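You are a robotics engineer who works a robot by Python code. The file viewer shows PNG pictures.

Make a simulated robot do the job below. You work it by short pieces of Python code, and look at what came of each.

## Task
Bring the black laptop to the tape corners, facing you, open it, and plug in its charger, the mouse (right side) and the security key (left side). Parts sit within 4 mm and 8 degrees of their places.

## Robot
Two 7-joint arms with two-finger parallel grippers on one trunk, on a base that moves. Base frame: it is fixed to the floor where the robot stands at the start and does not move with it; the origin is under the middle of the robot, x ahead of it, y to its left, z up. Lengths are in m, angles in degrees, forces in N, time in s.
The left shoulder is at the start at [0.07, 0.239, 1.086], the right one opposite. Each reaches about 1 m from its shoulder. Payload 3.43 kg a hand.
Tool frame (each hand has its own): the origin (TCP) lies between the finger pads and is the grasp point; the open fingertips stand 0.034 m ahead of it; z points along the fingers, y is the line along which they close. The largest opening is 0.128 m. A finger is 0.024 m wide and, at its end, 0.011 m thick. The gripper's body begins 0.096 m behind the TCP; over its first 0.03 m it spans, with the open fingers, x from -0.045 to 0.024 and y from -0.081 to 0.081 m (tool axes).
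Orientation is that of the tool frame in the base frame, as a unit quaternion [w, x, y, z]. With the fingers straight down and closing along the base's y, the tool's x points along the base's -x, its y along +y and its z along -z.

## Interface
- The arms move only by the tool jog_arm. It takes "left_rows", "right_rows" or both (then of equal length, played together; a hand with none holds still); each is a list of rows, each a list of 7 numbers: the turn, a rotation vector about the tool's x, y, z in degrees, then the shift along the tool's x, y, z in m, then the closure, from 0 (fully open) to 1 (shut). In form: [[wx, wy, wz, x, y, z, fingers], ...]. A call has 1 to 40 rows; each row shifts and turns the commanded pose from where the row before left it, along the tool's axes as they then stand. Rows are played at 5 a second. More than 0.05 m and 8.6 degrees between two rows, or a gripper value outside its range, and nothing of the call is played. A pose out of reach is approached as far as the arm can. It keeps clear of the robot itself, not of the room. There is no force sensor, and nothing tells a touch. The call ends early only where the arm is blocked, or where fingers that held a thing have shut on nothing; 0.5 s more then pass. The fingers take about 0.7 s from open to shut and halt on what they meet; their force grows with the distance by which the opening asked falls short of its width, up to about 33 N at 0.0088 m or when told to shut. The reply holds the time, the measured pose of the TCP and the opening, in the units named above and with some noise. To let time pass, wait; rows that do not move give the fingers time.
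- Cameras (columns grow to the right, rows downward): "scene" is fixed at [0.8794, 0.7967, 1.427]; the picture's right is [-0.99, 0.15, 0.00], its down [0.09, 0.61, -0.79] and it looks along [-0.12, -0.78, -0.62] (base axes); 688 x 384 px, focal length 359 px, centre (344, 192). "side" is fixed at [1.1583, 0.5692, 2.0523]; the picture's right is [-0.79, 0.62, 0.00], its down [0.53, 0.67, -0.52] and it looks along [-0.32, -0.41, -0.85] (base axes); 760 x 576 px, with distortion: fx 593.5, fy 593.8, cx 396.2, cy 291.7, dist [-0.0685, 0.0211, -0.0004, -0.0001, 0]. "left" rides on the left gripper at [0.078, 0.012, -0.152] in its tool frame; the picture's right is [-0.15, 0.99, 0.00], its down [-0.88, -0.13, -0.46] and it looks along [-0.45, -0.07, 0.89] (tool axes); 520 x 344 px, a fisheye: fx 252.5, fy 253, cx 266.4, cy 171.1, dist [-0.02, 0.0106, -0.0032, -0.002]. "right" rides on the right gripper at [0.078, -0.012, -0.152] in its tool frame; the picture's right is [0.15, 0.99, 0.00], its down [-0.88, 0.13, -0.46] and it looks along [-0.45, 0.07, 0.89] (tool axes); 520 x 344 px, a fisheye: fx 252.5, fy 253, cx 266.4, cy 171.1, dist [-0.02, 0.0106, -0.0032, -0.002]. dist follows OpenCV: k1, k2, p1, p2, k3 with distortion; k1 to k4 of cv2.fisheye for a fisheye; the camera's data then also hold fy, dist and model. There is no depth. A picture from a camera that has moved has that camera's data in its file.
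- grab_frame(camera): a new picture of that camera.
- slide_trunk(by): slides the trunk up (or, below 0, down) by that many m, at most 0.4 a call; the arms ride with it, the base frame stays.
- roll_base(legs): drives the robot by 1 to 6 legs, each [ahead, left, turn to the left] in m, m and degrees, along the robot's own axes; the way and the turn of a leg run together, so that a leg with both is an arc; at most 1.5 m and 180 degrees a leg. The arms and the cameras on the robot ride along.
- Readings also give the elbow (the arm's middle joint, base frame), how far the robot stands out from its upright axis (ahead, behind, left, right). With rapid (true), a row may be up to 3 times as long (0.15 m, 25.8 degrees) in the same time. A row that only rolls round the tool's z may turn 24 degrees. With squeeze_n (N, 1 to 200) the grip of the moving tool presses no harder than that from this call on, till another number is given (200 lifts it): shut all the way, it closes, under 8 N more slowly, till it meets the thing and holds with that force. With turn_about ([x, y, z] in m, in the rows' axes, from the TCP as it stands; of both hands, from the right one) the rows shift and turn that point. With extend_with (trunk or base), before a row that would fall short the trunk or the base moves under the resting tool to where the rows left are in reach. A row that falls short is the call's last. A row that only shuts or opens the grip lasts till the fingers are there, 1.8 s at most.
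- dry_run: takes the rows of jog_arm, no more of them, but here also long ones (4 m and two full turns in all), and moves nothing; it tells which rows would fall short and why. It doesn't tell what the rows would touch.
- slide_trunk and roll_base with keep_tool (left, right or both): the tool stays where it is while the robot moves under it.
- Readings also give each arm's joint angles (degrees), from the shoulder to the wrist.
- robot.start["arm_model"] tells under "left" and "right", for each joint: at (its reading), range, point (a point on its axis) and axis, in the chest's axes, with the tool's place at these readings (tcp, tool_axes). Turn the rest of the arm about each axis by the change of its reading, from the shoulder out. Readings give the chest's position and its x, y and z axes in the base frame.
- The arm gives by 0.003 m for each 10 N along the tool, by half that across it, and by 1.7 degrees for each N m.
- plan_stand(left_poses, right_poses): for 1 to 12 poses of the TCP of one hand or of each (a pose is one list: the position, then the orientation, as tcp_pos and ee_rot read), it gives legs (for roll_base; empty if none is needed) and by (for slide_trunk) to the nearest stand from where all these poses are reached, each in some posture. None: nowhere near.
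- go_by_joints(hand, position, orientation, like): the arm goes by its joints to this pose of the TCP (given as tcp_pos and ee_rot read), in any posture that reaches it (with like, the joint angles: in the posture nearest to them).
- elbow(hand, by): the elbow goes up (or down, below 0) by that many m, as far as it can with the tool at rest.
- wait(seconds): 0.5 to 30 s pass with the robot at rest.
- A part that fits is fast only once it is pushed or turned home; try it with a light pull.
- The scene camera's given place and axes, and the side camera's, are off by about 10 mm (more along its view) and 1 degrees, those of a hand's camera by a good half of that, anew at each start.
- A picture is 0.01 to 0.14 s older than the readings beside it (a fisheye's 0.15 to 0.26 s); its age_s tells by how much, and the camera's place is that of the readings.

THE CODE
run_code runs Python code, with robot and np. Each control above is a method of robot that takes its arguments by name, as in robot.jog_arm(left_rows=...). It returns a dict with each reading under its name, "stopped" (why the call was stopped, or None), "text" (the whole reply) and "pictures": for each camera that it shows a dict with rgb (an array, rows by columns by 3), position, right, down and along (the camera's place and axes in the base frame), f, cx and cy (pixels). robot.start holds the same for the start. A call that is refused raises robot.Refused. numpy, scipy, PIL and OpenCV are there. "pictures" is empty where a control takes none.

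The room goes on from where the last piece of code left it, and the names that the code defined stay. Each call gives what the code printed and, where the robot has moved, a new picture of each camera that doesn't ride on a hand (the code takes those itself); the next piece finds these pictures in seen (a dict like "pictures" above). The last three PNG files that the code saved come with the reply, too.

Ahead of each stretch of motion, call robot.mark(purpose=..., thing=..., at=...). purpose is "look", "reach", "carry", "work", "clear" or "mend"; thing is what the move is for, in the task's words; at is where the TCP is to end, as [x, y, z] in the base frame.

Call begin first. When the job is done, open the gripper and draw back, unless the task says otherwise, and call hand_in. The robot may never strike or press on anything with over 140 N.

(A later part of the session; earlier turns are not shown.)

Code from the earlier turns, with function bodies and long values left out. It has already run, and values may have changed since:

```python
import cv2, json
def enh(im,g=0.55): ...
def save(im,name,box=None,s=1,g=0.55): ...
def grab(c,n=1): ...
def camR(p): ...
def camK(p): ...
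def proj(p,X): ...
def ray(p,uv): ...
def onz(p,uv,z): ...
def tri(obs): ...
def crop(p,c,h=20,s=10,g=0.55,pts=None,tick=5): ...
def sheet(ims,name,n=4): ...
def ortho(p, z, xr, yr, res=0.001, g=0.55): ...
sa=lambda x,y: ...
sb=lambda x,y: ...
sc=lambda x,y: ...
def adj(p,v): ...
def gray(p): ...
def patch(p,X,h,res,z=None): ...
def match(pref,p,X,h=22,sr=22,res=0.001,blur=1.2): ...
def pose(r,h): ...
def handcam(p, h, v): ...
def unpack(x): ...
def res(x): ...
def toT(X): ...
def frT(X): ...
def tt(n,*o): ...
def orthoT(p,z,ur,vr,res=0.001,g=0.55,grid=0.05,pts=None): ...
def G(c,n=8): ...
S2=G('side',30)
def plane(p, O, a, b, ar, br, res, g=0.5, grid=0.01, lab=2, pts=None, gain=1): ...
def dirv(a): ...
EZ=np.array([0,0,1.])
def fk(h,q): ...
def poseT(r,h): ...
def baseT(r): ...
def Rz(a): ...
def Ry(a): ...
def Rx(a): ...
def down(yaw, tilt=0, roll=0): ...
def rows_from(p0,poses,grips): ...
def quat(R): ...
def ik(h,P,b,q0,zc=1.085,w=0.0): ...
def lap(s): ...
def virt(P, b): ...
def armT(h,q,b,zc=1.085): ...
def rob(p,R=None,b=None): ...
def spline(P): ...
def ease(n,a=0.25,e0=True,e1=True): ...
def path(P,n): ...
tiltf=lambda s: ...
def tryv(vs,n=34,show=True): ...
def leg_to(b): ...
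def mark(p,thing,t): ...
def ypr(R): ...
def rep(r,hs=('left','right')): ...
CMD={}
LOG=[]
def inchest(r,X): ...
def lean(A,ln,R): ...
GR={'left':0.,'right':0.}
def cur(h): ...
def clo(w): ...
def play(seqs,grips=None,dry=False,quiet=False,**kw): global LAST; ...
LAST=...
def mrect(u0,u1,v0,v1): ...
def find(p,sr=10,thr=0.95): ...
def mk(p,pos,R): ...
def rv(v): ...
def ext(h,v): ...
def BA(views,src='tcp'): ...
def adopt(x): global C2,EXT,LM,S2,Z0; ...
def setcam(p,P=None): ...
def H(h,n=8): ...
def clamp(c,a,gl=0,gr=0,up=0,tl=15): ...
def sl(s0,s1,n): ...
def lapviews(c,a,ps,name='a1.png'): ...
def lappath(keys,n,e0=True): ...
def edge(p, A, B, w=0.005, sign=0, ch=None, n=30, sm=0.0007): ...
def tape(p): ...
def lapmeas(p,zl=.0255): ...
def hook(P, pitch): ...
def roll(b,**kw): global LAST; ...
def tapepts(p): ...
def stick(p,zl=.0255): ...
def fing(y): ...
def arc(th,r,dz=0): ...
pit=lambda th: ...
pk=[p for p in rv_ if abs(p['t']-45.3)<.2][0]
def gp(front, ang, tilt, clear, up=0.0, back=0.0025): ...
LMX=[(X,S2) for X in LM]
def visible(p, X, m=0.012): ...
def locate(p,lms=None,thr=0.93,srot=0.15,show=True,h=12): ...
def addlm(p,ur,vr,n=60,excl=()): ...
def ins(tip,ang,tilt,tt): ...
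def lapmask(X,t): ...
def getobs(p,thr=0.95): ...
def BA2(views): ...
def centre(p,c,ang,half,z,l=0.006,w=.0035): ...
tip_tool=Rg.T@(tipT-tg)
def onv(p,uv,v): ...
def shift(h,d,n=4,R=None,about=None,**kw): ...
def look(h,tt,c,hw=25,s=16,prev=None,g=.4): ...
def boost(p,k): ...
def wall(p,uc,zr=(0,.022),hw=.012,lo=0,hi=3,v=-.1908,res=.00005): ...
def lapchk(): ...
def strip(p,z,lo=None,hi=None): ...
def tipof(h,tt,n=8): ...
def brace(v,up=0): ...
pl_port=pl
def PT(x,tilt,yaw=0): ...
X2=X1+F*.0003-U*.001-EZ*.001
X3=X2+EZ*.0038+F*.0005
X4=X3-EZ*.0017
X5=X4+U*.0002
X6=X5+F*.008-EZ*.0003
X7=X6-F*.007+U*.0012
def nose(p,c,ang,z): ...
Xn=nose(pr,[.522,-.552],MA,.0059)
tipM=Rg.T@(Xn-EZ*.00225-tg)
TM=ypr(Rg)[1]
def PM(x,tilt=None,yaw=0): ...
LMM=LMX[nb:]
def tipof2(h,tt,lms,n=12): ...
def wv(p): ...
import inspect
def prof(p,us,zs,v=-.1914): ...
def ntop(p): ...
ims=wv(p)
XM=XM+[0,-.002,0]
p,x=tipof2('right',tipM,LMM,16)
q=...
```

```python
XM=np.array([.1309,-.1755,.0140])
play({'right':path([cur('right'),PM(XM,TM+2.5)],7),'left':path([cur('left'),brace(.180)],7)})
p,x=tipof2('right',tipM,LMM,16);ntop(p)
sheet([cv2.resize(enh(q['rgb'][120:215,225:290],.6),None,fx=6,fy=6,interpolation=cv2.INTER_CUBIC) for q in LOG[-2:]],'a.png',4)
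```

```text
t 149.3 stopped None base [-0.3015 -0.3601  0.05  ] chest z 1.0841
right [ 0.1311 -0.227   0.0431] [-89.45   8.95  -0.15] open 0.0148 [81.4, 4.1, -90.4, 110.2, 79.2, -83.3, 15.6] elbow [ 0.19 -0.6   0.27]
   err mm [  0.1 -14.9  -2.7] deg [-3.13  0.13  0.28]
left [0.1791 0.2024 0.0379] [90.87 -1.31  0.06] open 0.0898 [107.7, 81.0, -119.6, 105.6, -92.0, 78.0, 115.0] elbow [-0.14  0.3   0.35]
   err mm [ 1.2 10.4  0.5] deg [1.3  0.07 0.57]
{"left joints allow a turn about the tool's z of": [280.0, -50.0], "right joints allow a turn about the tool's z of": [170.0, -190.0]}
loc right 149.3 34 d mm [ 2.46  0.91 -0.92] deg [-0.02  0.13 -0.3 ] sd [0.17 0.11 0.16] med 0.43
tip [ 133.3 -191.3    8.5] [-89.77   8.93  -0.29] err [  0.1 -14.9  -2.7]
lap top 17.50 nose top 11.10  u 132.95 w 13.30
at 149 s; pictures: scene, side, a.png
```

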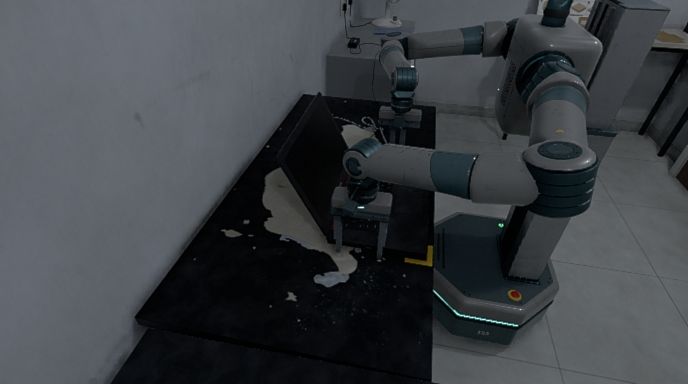

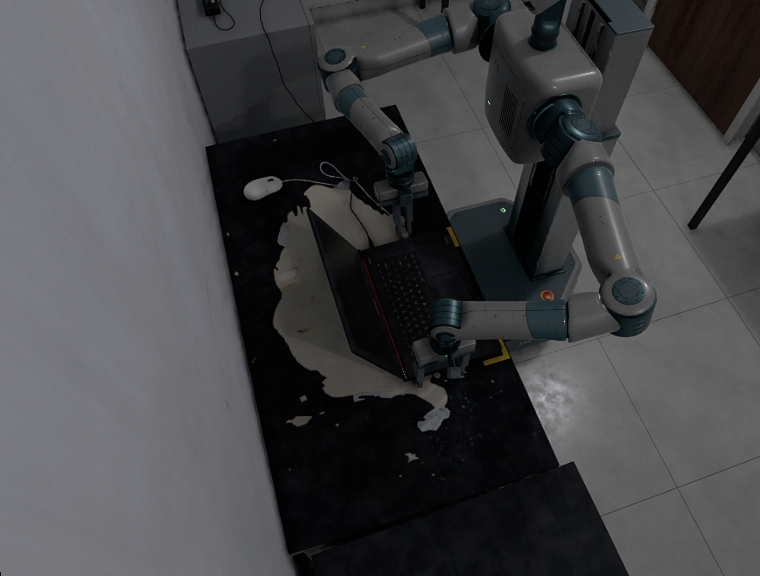

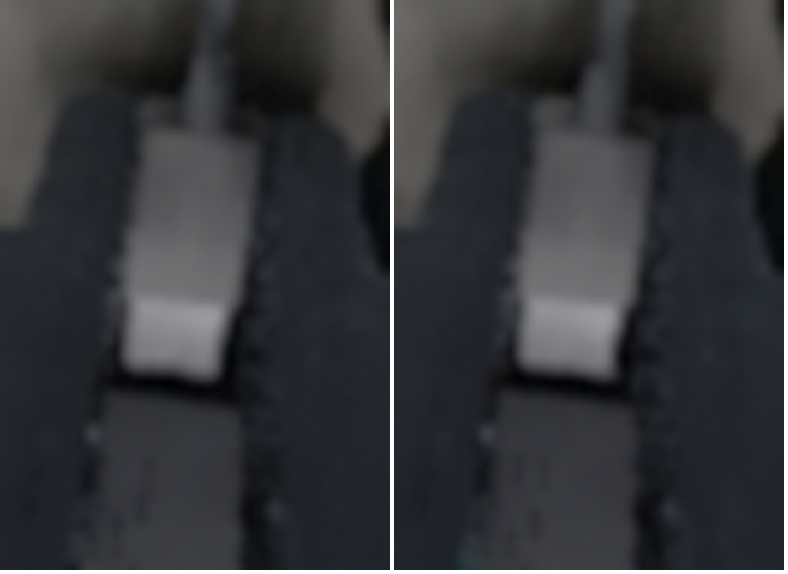

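```python
qs=[];seen_t=set()
for q in LOG:
    if q['name']=='right' and (119.5<q['t']<128 or 86<q['t']<88) and q['t'] not in seen_t: qs.append(q);seen_t.add(q['t'])
print([q['t'] for q in qs])
sheet([cv2.resize(enh((q['rgb'][110:225,220:295]*2).clip(0,255),.55),None,fx=5,fy=5,interpolation=cv2.INTER_CUBIC) for q in qs],'a.png',4)
print([(q['name'],q['t']) for q in LOG if q['t']>127])
```

```text
[86.7, 87.7, 120.1, 121.3, 122.4, 124.0, 125.7, 127.0]
[('right', 131.9), ('right', 133.4), ('right', 134.1), ('right', 139.7), ('right', 140.9), ('right', 140.9), ('right', 142.3), ('right', 143.8), ('right', 144.9), ('right', 145.8), ('right', 146.9), ('right', 147.7), ('right', 149.3)]
at 149 s; pictures: a.png
```

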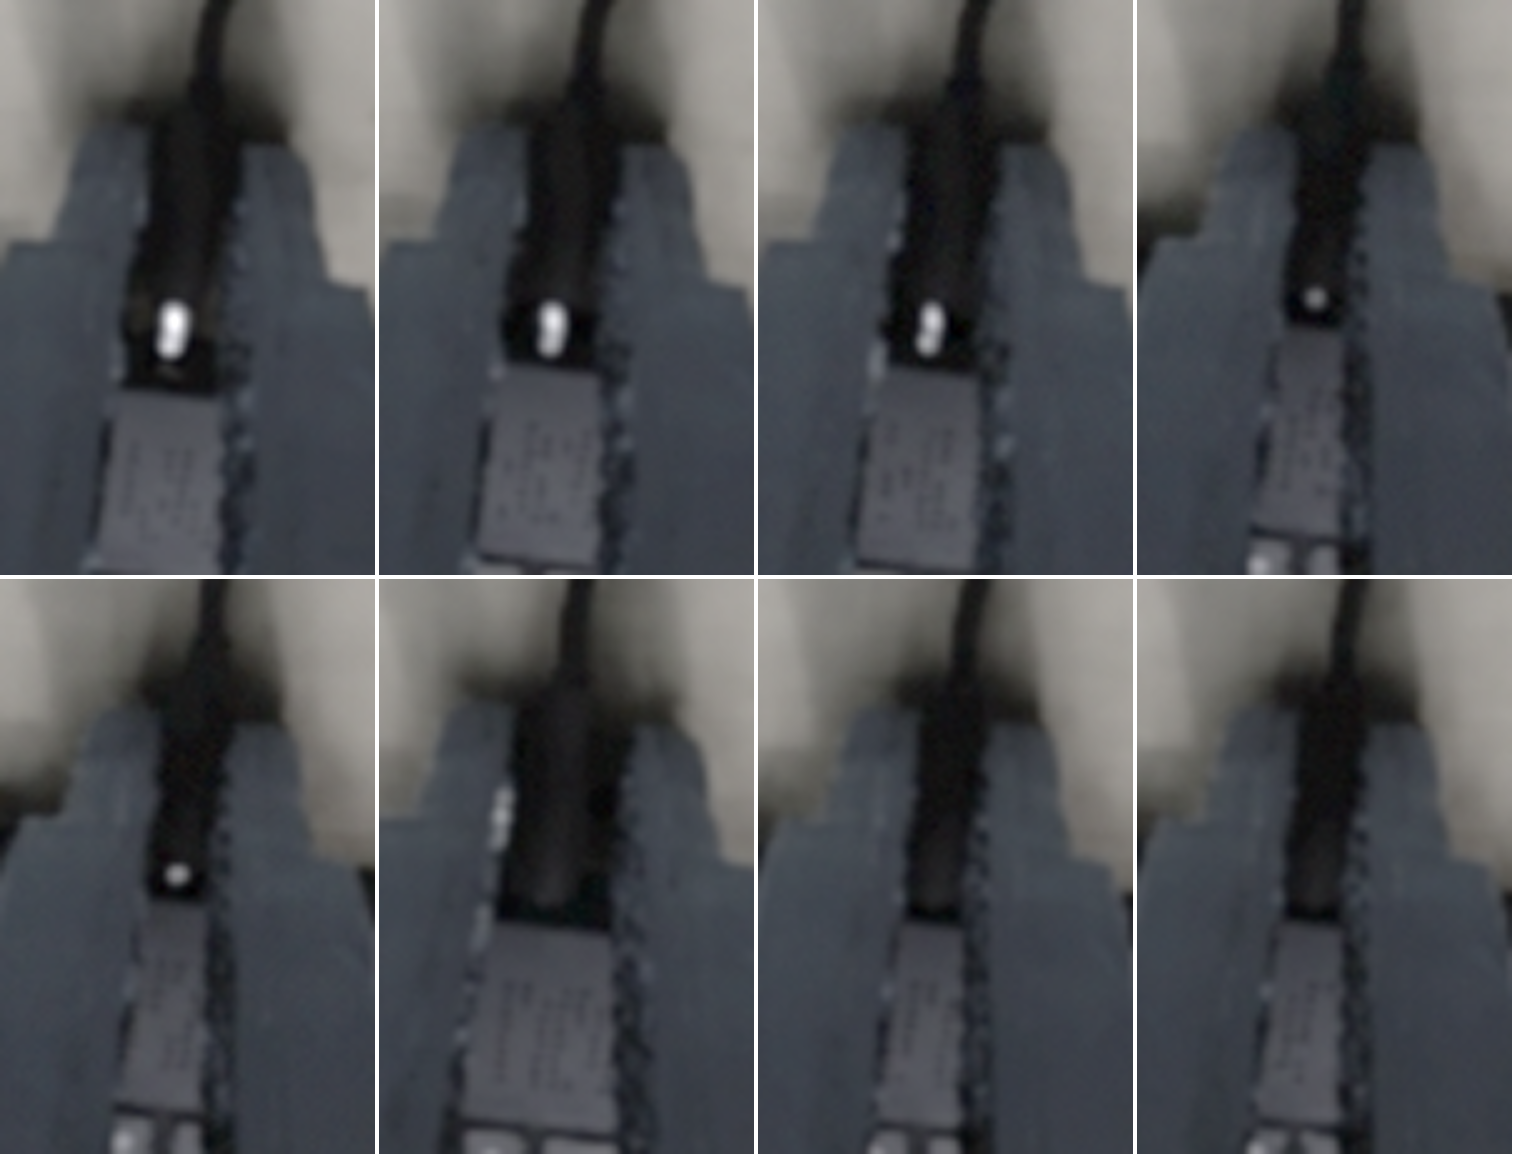

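```python
zs=np.arange(.024,.001,-.001);print((zs*1000).round(0))
for q in LOG:
    if q['name']=='right' and 86<q['t']<123 and 'true' in q:
        us=np.arange(.222,.233,.0002);A=prof(q,us,zs);uc=us[A[zs<.016].sum(0).argmax()]
        z2=np.arange(.026,.000,-.0001);a=prof(q,uc+np.array([-.0005,0,.0005]),z2).mean(1)
        b=prof(q,uc+np.array([-.0035,.0035]),z2).mean(1)
        top=z2[np.argmax(b<b[10]/2)];k=a.argmax();nt=z2[np.where(a[:k]<a[k]/2)[0][-1]]
        print(q['t'],'u %.1f top %.1f tip %.1f  d %.1f'%(uc*1e3,top*1e3,nt*1e3,(top-nt)*1e3),a.max().round())
        if q['t']>120 or q['t']<87: print(prof(q,uc+np.array([-.0005,0,.0005]),zs).mean(1).round(0))
```

```text
[24. 23. 22. 21. 20. 19. 18. 17. 16. 15. 14. 13. 12. 11. 10.  9.  8.  7.  6.  5.  4.  3.  2.]
86.7 u 226.0 top 19.8 tip 8.6  d 11.2 134.0
[ 16.  16.  15.  13.   9.   4.   1.   1.   2.   3.   5.   5.   3.   8.  27.  55.  81.  92.  92.  91.  96. 107. 120.]
87.7 u 226.0 top 19.8 tip 14.4  d 5.4 100.0
89.4 u 226.2 top 19.7 tip 9.1  d 10.6 64.0
90.9 u 226.6 top 19.9 tip 7.3  d 12.6 58.0
91.7 u 226.6 top 20.0 tip 7.3  d 12.7 58.0
93.5 u 226.6 top 20.0 tip 7.2  d 12.8 57.0
94.4 u 226.6 top 19.9 tip 12.1  d 7.8 72.0
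95.4 u 226.8 top 19.8 tip 9.5  d 10.3 75.0
96.6 u 226.4 top 19.5 tip 5.9  d 13.6 95.0
98.3 u 226.4 top 19.9 tip 7.1  d 12.8 61.0
99.1 u 226.4 top 20.0 tip 7.1  d 12.9 63.0
99.9 u 227.4 top 22.0 tip 10.1  d 11.9 67.0
101.8 u 226.8 top 21.9 tip 9.2  d 12.7 64.0
102.9 u 227.8 top 22.0 tip 7.9  d 14.1 49.0
107.0 u 226.2 top 21.4 tip 9.6  d 11.8 113.0
108.5 u 227.8 top 21.5 tip 11.0  d 10.5 71.0
109.8 u 227.8 top 21.5 tip 10.6  d 10.9 71.0
111.7 u 226.8 top 22.2 tip 16.2  d 6.0 86.0
112.3 u 226.8 top 22.1 tip 16.2  d 5.9 66.0
113.1 u 227.2 top 22.5 tip 16.8  d 5.7 68.0
113.6 u 227.0 top 22.1 tip 16.5  d 5.6 71.0
114.9 u 227.2 top 21.8 tip 16.0  d 5.8 78.0
115.9 u 227.0 top 21.7 tip 16.4  d 5.3 73.0
116.7 u 227.2 top 21.3 tip 16.0  d 5.3 74.0
117.2 u 227.2 top 21.5 tip 16.0  d 5.5 79.0
118.2 u 227.2 top 21.6 tip 16.1  d 5.5 75.0
118.9 u 227.8 top 21.2 tip 15.4  d 5.8 83.0
120.1 u 228.0 top 21.8 tip 16.2  d 5.6 79.0
[12. 10.  7.  3.  1.  2.  9. 25. 42. 54. 56. 52. 50. 56. 68. 77. 78. 70. 54. 36. 20.  9.  4.]
121.3 u 227.8 top 21.5 tip 15.7  d 5.8 27.0
[10.  8.  6.  3.  1.  1.  1.  3. 10. 19. 26. 26. 21. 12.  5.  3.  2.  2.  3.  3.  2.  2.  2.]
122.4 u 228.2 top 21.7 tip 16.4  d 5.3 40.0
[ 9.  8.  6.  3.  1.  1.  2. 10. 24. 36. 40. 33. 19.  6.  2.  2.  2.  2.  2.  2.  2.  2.  2.]
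at 149 s; pictures: none, as the robot has not moved
```

```python
XM=np.array([.1306,-.1918,.0132])
play({'right':path([cur('right'),PM(XM,TM+.2)],6),'left':path([cur('left'),brace(.189)],6)})
p,x=tipof2('right',tipM,LMM,16);ntop(p)
```

```text
t 150.8 stopped None base [-0.3015 -0.3598  0.05  ] chest z 1.0842
right [ 0.1315 -0.2252  0.044 ] [-89.51   9.83   0.18] open 0.0148 [81.3, 4.7, -90.4, 111.3, 78.3, -82.6, 16.3] elbow [ 0.19 -0.6   0.27]
   err mm [ 0.8  1.8 -2.4] deg [ 0.05 -0.18  0.15]
left [0.1791 0.2028 0.0376] [90.78 -0.16  0.03] open 0.0898 [107.6, 81.3, -119.2, 105.3, -90.9, 77.8, 114.2] elbow [-0.14  0.3   0.35]
   err mm [1.1 1.8 0.2] deg [0.16 0.03 0.48]
{"left joints allow a turn about the tool's z of": [280.0, -50.0], "right joints allow a turn about the tool's z of": [160.0, -190.0]}
loc right 150.8 35 d mm [ 1.57 -0.43 -1.06] deg [ 0.01 -0.07 -0.2 ] sd [0.17 0.11 0.16] med 0.49
tip [ 133.2 -190.4    9.8] [-89.7    9.85   0.26] err [ 0.8  1.8 -2.4]
lap top 17.80 nose top 11.70  u 133.05 w 13.30
at 151 s; pictures: scene, side
```

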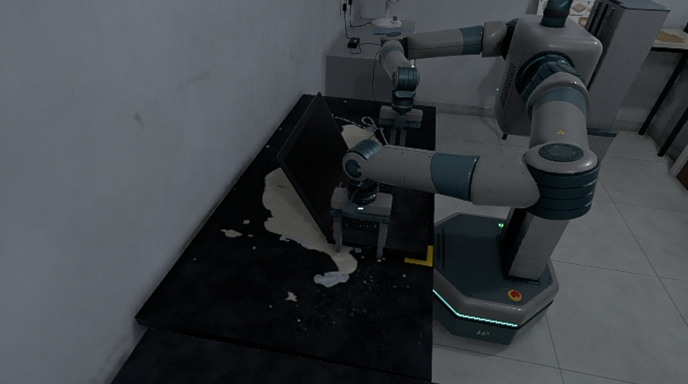

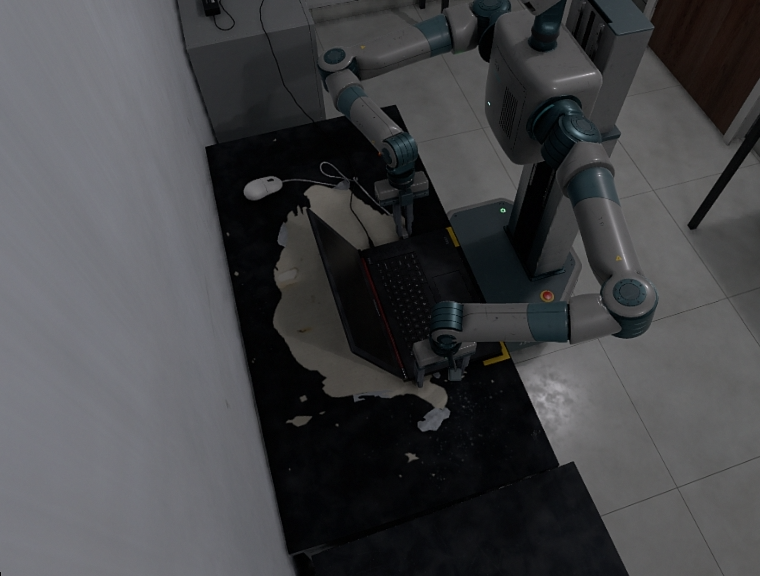

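```python
XM=np.array([.1305,-.1770,.0132])
play({'right':path([cur('right'),PM(XM,TM+.4)],7),'left':path([cur('left'),brace(.187)],7)})
p,x=tipof2('right',tipM,LMM,16)
sheet([cv2.resize(enh(q['rgb'][120:215,225:290],.6),None,fx=6,fy=6,interpolation=cv2.INTER_CUBIC) for q in LOG[-2:]],'a.png',4)
```

```text
t 153.0 stopped None base [-0.3015 -0.36    0.05  ] chest z 1.0847
right [ 0.1317 -0.215   0.0431] [-89.84   9.42   0.14] open 0.0148 [81.4, 3.0, -90.3, 109.5, 78.7, -83.1, 16.3] elbow [ 0.19 -0.59  0.27]
   err mm [ 1.1 -2.7 -3.2] deg [-0.56 -0.14 -0.16]
left [0.1791 0.2027 0.0377] [90.87 -0.32  0.05] open 0.0898 [107.5, 81.3, -119.2, 105.2, -91.1, 77.8, 114.3] elbow [-0.14  0.3   0.35]
   err mm [1.2 3.7 0.3] deg [0.32 0.06 0.57]
{"left joints allow a turn about the tool's z of": [280.0, -50.0], "right joints allow a turn about the tool's z of": [170.0, -190.0]}
loc right 153.0 27 d mm [ 1.04 -0.38 -0.33] deg [-0.06  0.01 -0.15] sd [0.23 0.14 0.2 ] med 0.58
tip [ 132.9 -180.4    9.3] [-89.99   9.36   0.14] err [ 1.1 -2.7 -3.2]
at 153 s; pictures: scene, side, a.png
```

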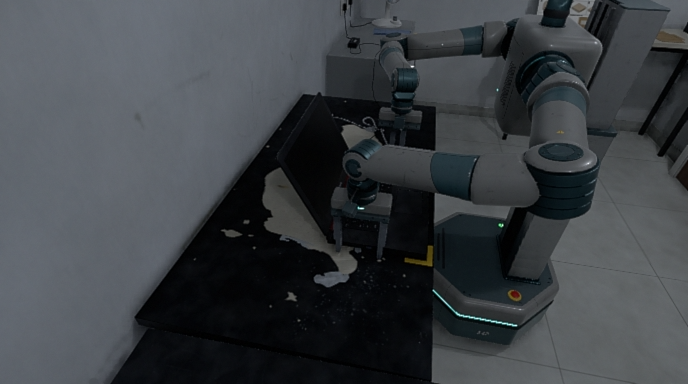

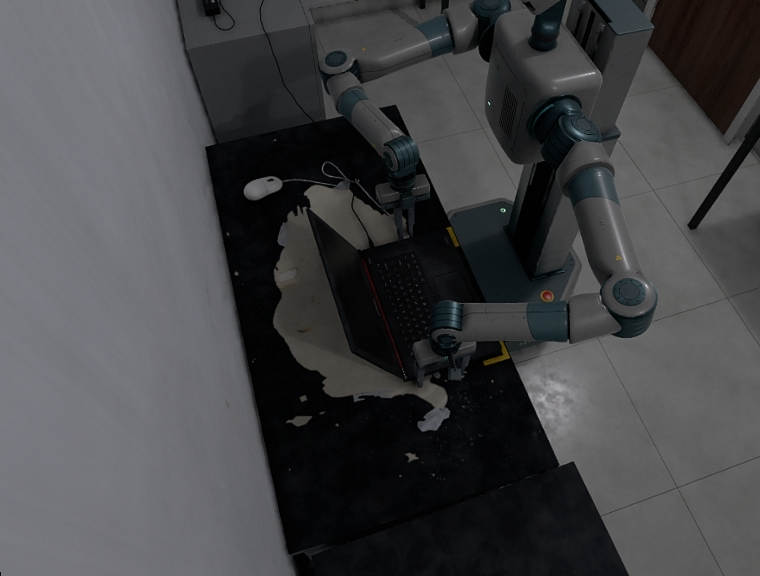

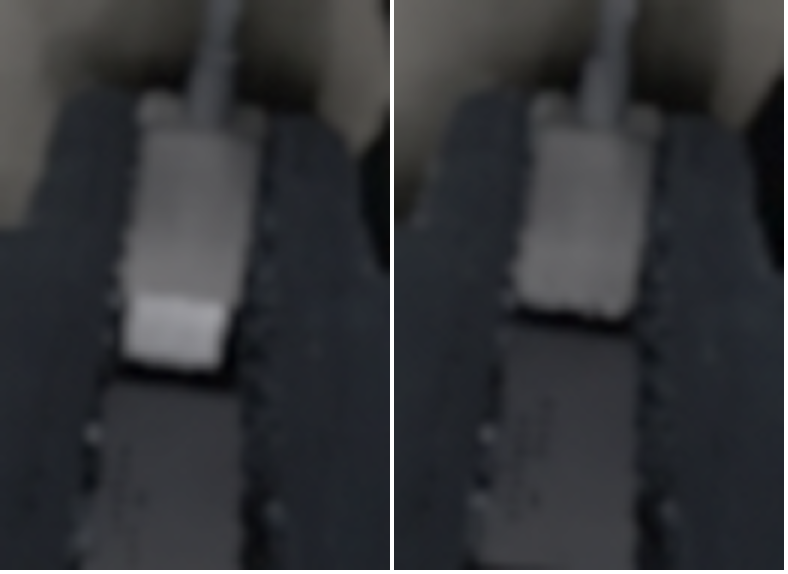

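```python
XM=np.array([.1305,-.1715,.0134])
play({'right':path([cur('right'),PM(XM,TM+1.2)],4),'left':path([cur('left'),brace(.1845)],4)})
p,x=tipof2('right',tipM,LMM,12)
XM=np.array([.1305,-.1845,.0126])
play({'right':path([cur('right'),PM(XM,TM-.5)],6),'left':path([cur('left'),brace(.193)],4)})
p,x=tipof2('right',tipM,LMM,12)
sheet([cv2.resize(enh(q['rgb'][120:215,225:290],.6),None,fx=6,fy=6,interpolation=cv2.INTER_CUBIC) for q in LOG[-3:]],'a.png',4)
```

```text
t 154.1 stopped None base [-0.3015 -0.36    0.05  ] chest z 1.0848
right [ 0.1317 -0.2138  0.0444] [-89.69   9.23   0.03] open 0.0148 [81.3, 2.8, -90.3, 109.1, 78.8, -83.2, 16.0] elbow [ 0.19 -0.59  0.27]
   err mm [ 1.1 -6.5 -1.6] deg [-1.55 -0.03  0.01]
left [0.179  0.2026 0.0377] [90.87 -0.73  0.04] open 0.0898 [107.4, 81.2, -119.2, 105.3, -91.4, 77.9, 114.5] elbow [-0.14  0.3   0.35]
   err mm [1.1 6.1 0.3] deg [0.73 0.05 0.57]
{"left joints allow a turn about the tool's z of": [280.0, -50.0], "right joints allow a turn about the tool's z of": [170.0, -190.0]}
loc right 154.1 21 d mm [ 1.22 -0.44 -1.79] deg [ 0.01 -0.03 -0.2 ] sd [0.21 0.14 0.19] med 0.51
tip [ 133.  -179.4    9.1] [-89.88   9.24   0.06] err [ 1.1 -6.5 -1.6]
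t 156.4 stopped None base [-0.3015 -0.36    0.05  ] chest z 1.0836
right [ 0.1325 -0.2147  0.0437] [-89.5   10.02   0.32] open 0.0148 [81.2, 3.6, -90.3, 110.2, 78.1, -82.5, 16.3] elbow [ 0.19 -0.59  0.27]
   err mm [ 2.   4.6 -2.5] deg [ 0.94 -0.3   0.14]
left [0.1794 0.2035 0.0372] [90.3   0.09  0.07] open 0.0897 [107.2, 81.3, -118.9, 105.0, -90.7, 77.9, 113.3] elbow [-0.14  0.3   0.35]
   err mm [ 1.4 -1.5 -0.2] deg [-0.09  0.07 -0.  ]
{"left joints allow a turn about the tool's z of": [280.0, -60.0], "right joints allow a turn about the tool's z of": [160.0, -190.0]}
loc right 156.4 27 d mm [ 0.2  -0.75 -1.27] deg [ 0.08 -0.   -0.3 ] sd [0.21 0.13 0.19] med 0.52
tip [ 132.9 -180.     9.4] [-89.8   10.09   0.32] err [ 2.   4.6 -2.5]
at 156 s; pictures: scene, side, a.png
```

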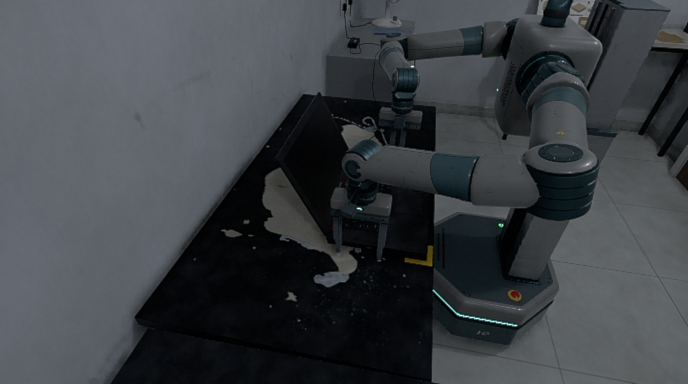

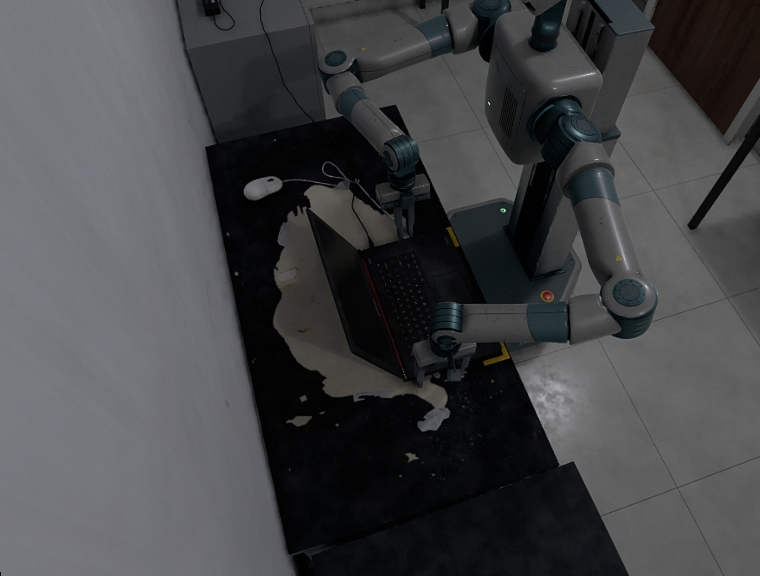

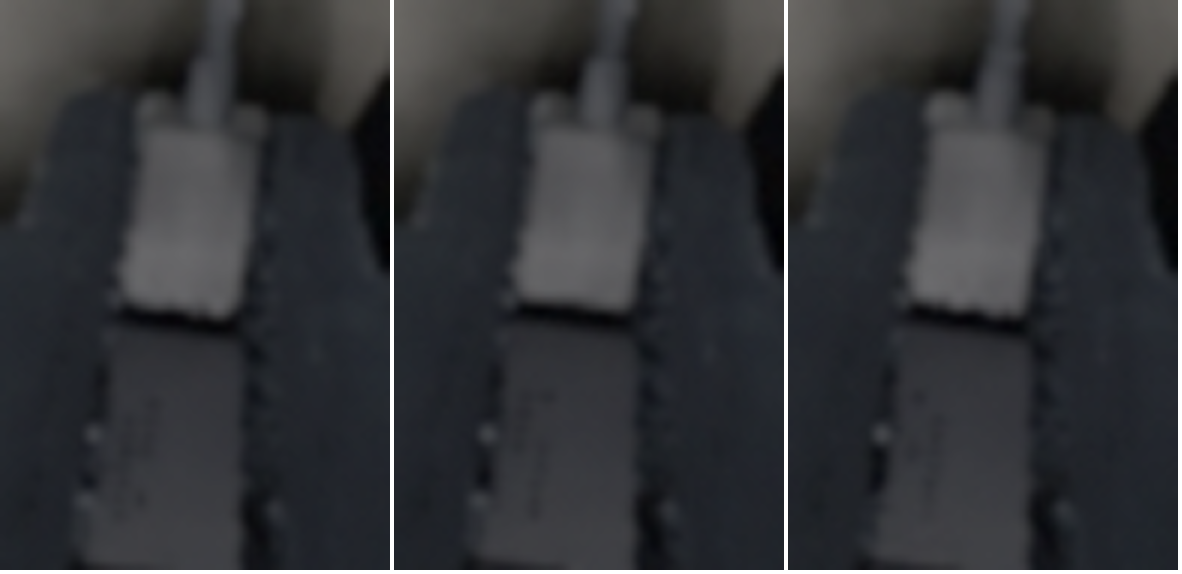

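```python
ps=G('side',12)
sheet([orthoT(ps,0,(-.3,.7),(-1.35,.35),.0015,grid=.1)],'a.png')
sheet([orthoT(pk,.006,(.04,.14),(-.57,-.46),.0002,grid=.01),orthoT(S2,.006,(.04,.14),(-.57,-.46),.0002,grid=.01),orthoT(ps,.006,(.04,.14),(-.57,-.46),.0002,grid=.01)],'b.png',3)
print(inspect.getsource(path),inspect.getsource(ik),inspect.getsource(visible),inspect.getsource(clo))
print(pk['name'],pk['t'],'true' in pk, pl_port['t'],'true' in pl_port)
A=np.array([l[0] for l in LMX]);print(len(A),((A[:,1]>.2)&(A[:,1]<.45)&(A[:,0]<.35)).sum())
```

```text
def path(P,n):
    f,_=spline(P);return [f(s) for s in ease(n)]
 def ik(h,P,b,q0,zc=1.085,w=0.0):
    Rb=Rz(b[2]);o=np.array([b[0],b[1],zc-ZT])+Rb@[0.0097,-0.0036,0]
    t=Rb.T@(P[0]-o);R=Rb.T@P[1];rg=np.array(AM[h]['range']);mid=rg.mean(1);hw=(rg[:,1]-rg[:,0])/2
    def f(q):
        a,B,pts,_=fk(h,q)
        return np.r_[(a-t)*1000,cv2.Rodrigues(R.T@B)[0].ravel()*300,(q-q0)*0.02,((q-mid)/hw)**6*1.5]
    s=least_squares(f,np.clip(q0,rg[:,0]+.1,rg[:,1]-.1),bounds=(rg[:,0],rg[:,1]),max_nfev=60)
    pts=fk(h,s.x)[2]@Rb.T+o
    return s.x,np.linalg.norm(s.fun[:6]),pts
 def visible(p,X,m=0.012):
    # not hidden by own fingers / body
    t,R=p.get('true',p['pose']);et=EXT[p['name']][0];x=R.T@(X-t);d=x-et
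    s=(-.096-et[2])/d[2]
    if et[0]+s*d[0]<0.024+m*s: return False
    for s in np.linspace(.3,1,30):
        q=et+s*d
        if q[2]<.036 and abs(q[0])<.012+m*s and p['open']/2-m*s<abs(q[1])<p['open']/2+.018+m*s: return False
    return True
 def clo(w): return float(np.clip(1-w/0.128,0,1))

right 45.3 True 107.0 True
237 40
at 156 s; pictures: a.png, b.png
```

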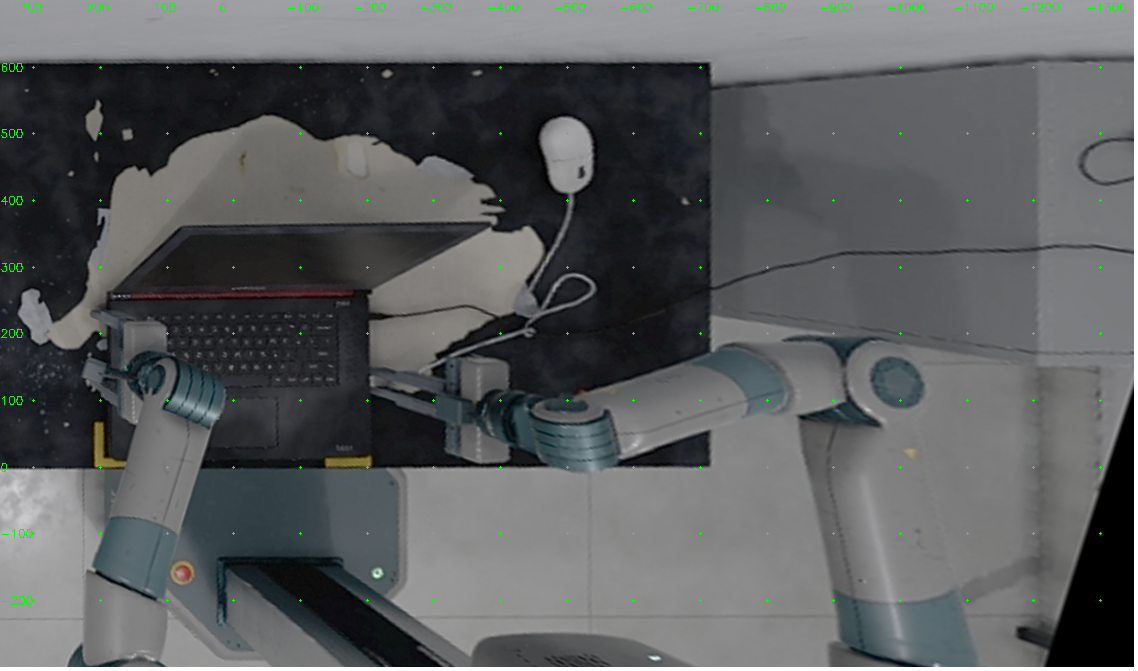

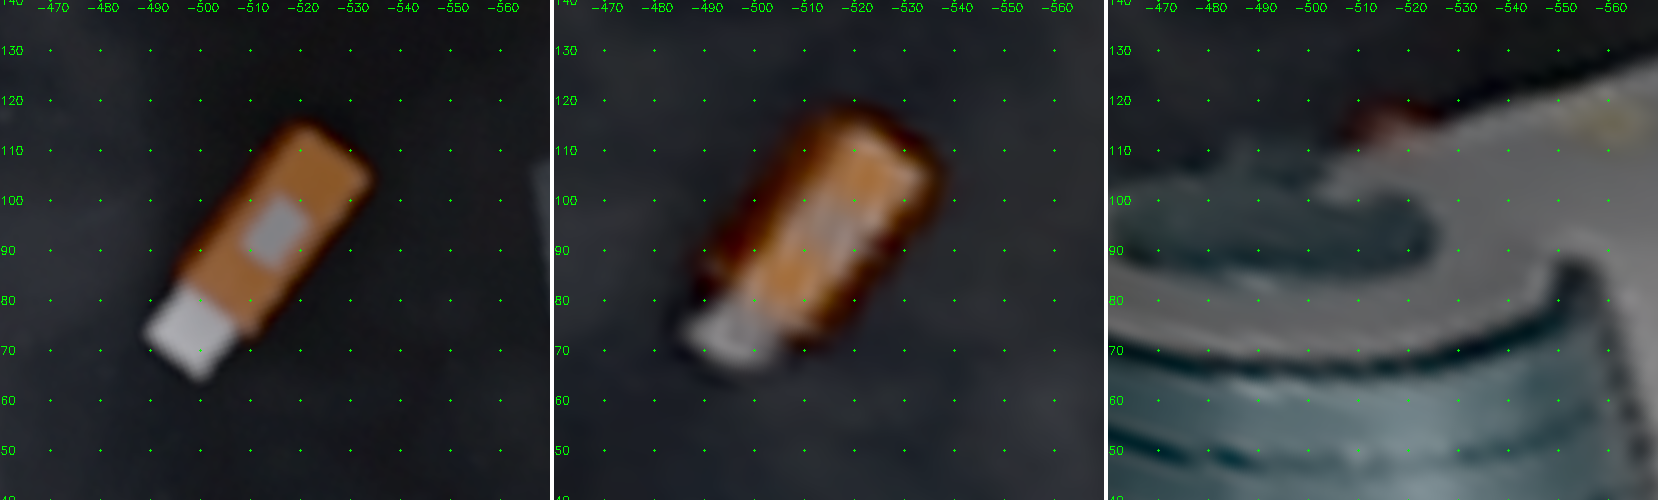

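```python
def keyang(p,c,ang):
    d=dirv(ang);n=dirv(ang+90);c=np.r_[c[:2],.0075];o=[]
    for s in(1,-1):
        a=edge(p,c-d*.024+s*n*.0085,c-d*.016+s*n*.0085,w=.003,ch=0);b=edge(p,c-d*.048+s*n*.0085,c-d*.040+s*n*.0085,w=.003,ch=0)
        o.append(np.degrees(np.arctan2(*(a-b)[1::-1]))%360);print(((a-c)@n*1e3).round(1),((b-c)@n*1e3).round(1))
    return o
Kn=nose(pk,(.069,-.495),143,.0059);print(keyang(pk,Kn,143))
KA=143
Gk=gp(Kn-dirv(KA)*.0125,KA,10,.001,back=.005)
Pre=(Gk[0]+[0,0,.045],Gk[1])
print(Gk[0])
L0=cur('left')
Lp=path([L0,(L0[0]+[-.003,.006,.05],L0[1]),(np.array([.14,.12,.14]),down(72,2)),(np.array([.11,-.15,.155]),down(20,6)),(np.array([.095,-.43,.14]),down(-28,10)),Pre],32)
Rn=PM([.1305,-.1795,.0128])
Rpark=(np.array([.03,-.84,.17]),down(-125,0))
Rp=path([Rn,(Rn[0]+[0,-.010,.05],Rn[1]),(np.array([.12,-.33,.15]),down(-95,6)),(np.array([.09,-.6,.17]),down(-110,2)),Rpark],26)
print([k for k in LAST if 'joint' in k])
b=baseT(LAST) if len(inspect.signature(baseT).parameters) else baseT()
def sim(h,seq,q=None):
    q=np.array(LAST[[k for k in LAST if h in k and 'joint' in k and 'allow' not in k][0]],float) if q is None else q
    for i,P in enumerate(seq):
        q,e,pts=ik(h,P,b,q)
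        if i%5==0 or i==len(seq)-1: print(i,q.round(0),round(e,2),'elbow',pts[3].round(2))
    return q
sim('left',Lp);sim('right',Rp)
play({'left':Lp,'right':[Rn]+Rp},dry=True)
```

```text
nose end [ 0.0689 -0.4948  0.0059] width 0.013100000000000039
8.5 9.0
-8.4 -8.1
[np.float64(141.80651057601807), np.float64(142.28384005452978)]
[ 0.0971 -0.516   0.036 ]
['left_joint angles', 'right_joint angles', "left joints allow a turn about the tool's z of", "right joints allow a turn about the tool's z of"]
0 [ 102.   83. -113.  105.  -91.   79.  112.] 0.0 elbow [-0.14  0.3   0.34]
5 [ 102.   85. -101.  109.  -88.   91.  110.] 0.0 elbow [-0.16  0.3   0.34]
10 [105.  77. -99. 128. -81.  92. 107.] 0.0 elbow [-0.1   0.29  0.36]
15 [ 108.   56. -102.  135.  -75.   84.  103.] 0.01 elbow [0.03 0.21 0.41]
20 [106.  28. -99. 129. -72.  79.  93.] 0.0 elbow [0.15 0.05 0.44]
25 [104.   3. -99. 111. -69.  80.  75.] 0.0 elbow [ 0.19 -0.13  0.44]
30 [  97.   -8. -100.  100.  -75.   82.   68.] 0.0 elbow [ 0.19 -0.21  0.38]
31 [  96.   -8. -100.   99.  -76.   82.   68.] 0.0 elbow [ 0.19 -0.21  0.38]
0 [ 83.   2. -92. 109.  80. -81.  17.] 0.0 elbow [ 0.2  -0.59  0.28]
5 [ 92.   7. -89. 116.  90. -82.  20.] 0.0 elbow [ 0.2  -0.62  0.36]
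10 [103.  30. -93. 134.  99. -81.  24.] 0.01 elbow [ 0.15 -0.78  0.42]
15 [ 110.   58. -100.  143.  102.  -84.   14.] 0.03 elbow [ 0.01 -0.95  0.42]
20 [ 115.   87. -102.  140.  101.  -97.   -5.] 0.02 elbow [-0.17 -1.03  0.36]
25 [  96.   96.  -82.  136.  100. -100.  -14.] 0.01 elbow [-0.24 -1.03  0.34]
32 rows, max 6.8 0.04 every row is in reach
at 156 s; pictures: scene, side
```

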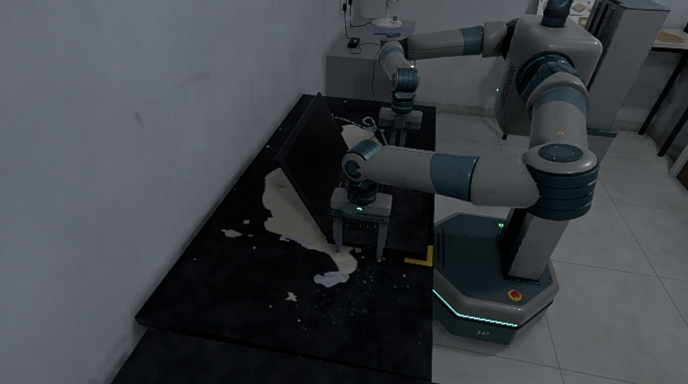

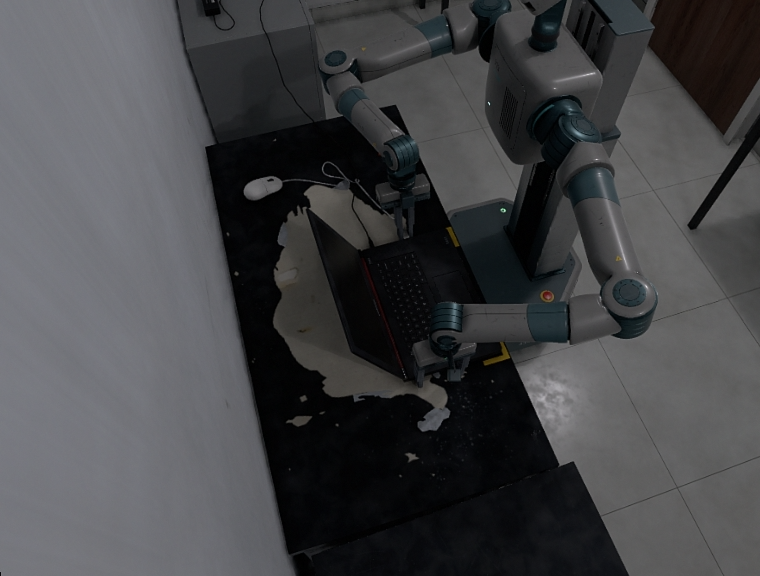

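```python
pl2=H('left',24);locate(pl2)
mark('clear','mouse plug',Rn[0])
play({'right':path([cur('right'),Rn],2)+[Rn]},{'right':[1,1,clo(.034)]},quiet=True)
pm=H('right',8)
KA=142.3
Gk=gp(Kn-dirv(KA)*.0125,KA,10,.001,back=.005);Pre=(Gk[0]+[0,0,.03],Gk[1])
Lp=path([L0,(L0[0]+[-.003,.006,.05],L0[1]),(np.array([.14,.12,.14]),down(72,2)),(np.array([.11,-.15,.155]),down(20,6)),(np.array([.095,-.44,.135]),down(-29,10)),Pre],32)
mark('reach','security key',Gk[0])
ok=play({'left':Lp,'right':Rp},{'left':[GR['left']]*8+list(np.linspace(GR['left'],clo(.05),6))})
pkl=H('left',12);locate(pkl)
sheet([cv2.resize(enh(q['rgb'],.5),None,fx=1.5,fy=1.5,interpolation=cv2.INTER_CUBIC) for q in(pm,pkl)],'a.png',2)
sheet([orthoT(pkl,.006,(.04,.14),(-.57,-.46),.0002,grid=.01),plane(pl2,[0,.192,0],[1,0,0],EZ,(.144,.172),(-.006,.022),.00005,gain=10,grid=.002,g=.7)],'b.png',3)
```

```text
loc left 156.4 13 d mm [0.69 2.24 0.46] deg [ 0.02  0.01 -0.1 ] sd [0.25 0.2  0.47] med 0.26
t 165.3 stopped None base [-0.3015 -0.36    0.05  ] chest z 1.0837
left [ 0.0974 -0.5167  0.0651] [-37.75   9.98   0.24] open 0.0499 [97.8, -9.0, -103.2, 98.6, -75.1, 78.7, 66.0] elbow [ 0.18 -0.22  0.38]
   err mm [ 0.6 -0.4 -0.9] deg [ 0.18 -0.17 -0.09]
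right [ 0.0298 -0.8386  0.1652] [-124.95    0.4     0.25] open 0.0335 [88.1, 96.6, -75.0, 136.1, 99.4, -98.4, -14.7] elbow [-0.25 -1.03  0.34]
   err mm [-0.2  1.4 -4.8] deg [ 0.19 -0.43  0.05]
{"left joints allow a turn about the tool's z of": [240.0, -120.0], "right joints allow a turn about the tool's z of": [180.0, -150.0]}
loc left 165.3 22 d mm [0.14 0.34 0.65] deg [ 0.06 -0.01  0.  ] sd [0.26 0.4  0.83] med 0.37
at 165 s; pictures: scene, side, a.png, b.png
```

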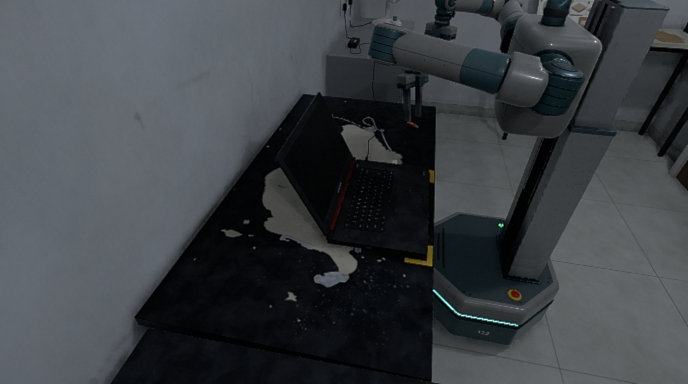

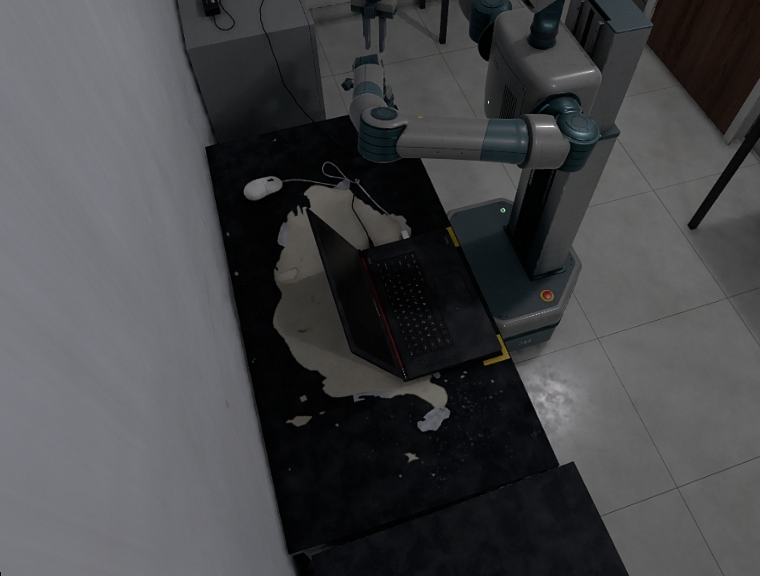

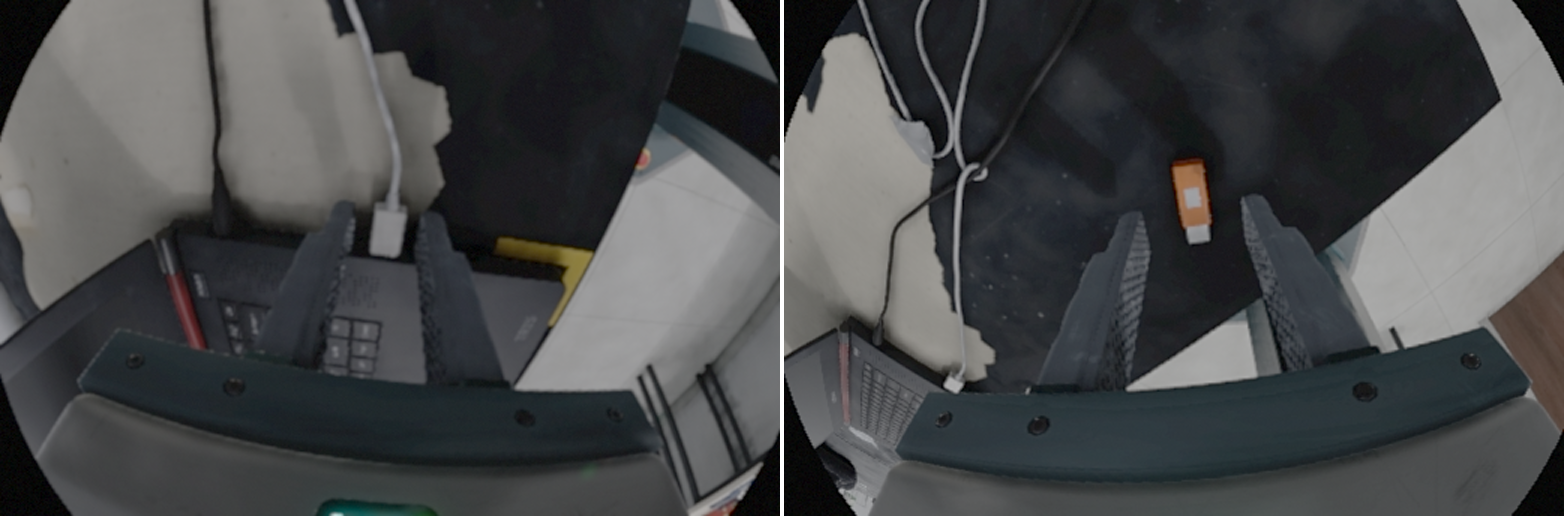

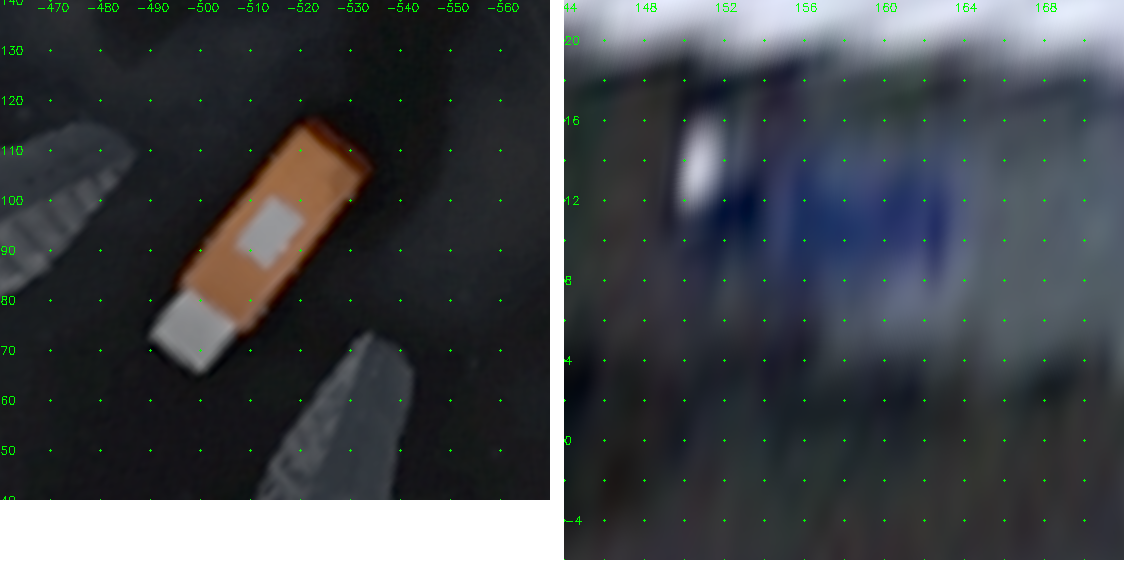

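```python
Kn2=nose(pkl,(.069,-.495),KA,.0055);print(keyang(pkl,Kn2,KA))
Gk=gp(Kn2-dirv(KA)*.012,KA,10,.0012,back=.005)
CMD['left']=pkl['true']
play({'left':path([cur('left'),Gk],4)},{'left':list(np.linspace(clo(.045),clo(.026),4))})
pk1=H('left',10);locate(pk1);Kn3=nose(pk1,(.069,-.495),KA,.0055);print(keyang(pk1,Kn3,KA))
T=pk1['true'];print('finger low',(T[0]+T[1]@[.012,0,.034])[2],'nose in tool',T[1].T@(Kn3-T[0]))
if abs((T[1].T@(Kn3-T[0]))[1])<.003 and (T[0]+T[1]@[.012,0,.034])[2]<.0025:
    play({'left':[cur('left')]},{'left':1.0})
    pk2=H('left',10);locate(pk2);Kn4=nose(pk2,(.069,-.495),KA,.0055)
    T=pk2['true'];print('nose in tool',T[1].T@(Kn4-T[0]),ypr(T[1]))
sheet([cv2.resize(enh(q['rgb'][105:215,235:315],.6),None,fx=6,fy=6,interpolation=cv2.INTER_CUBIC) for q in LOG[-3:]],'a.png',4)
```

```text
nose end [ 0.0692 -0.4948  0.0055] width 0.012900000000000028
8.1 8.0
-7.9 -7.9
[np.float64(142.5387310330991), np.float64(142.30000000000013)]
t 166.5 stopped None base [-0.3015 -0.36    0.05  ] chest z 1.0838
left [ 0.0943 -0.5156  0.0374] [-37.78  10.01  -0.17] open 0.0261 [95.4, -9.3, -105.4, 98.3, -77.5, 76.9, 66.2] elbow [ 0.18 -0.22  0.37]
   err mm [-2.3  0.4  1.2] deg [-0.13  0.11 -0.05]
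{"left joints allow a turn about the tool's z of": [240.0, -120.0]}
loc left 166.5 17 d mm [ 1.62 -0.8   1.69] deg [ 0.02 -0.1  -0.06] sd [0.23 0.4  0.68] med 0.33
nose end [ 0.069  -0.4948  0.0055] width 0.012600000000000026
8.1 8.1
-7.8 -7.7
[np.float64(142.30000000000015), np.float64(142.06126896690122)]
finger low 0.0035567576014366997 nose in tool [-0.0282 -0.0007  0.0391]
at 167 s; pictures: scene, side, a.png
```

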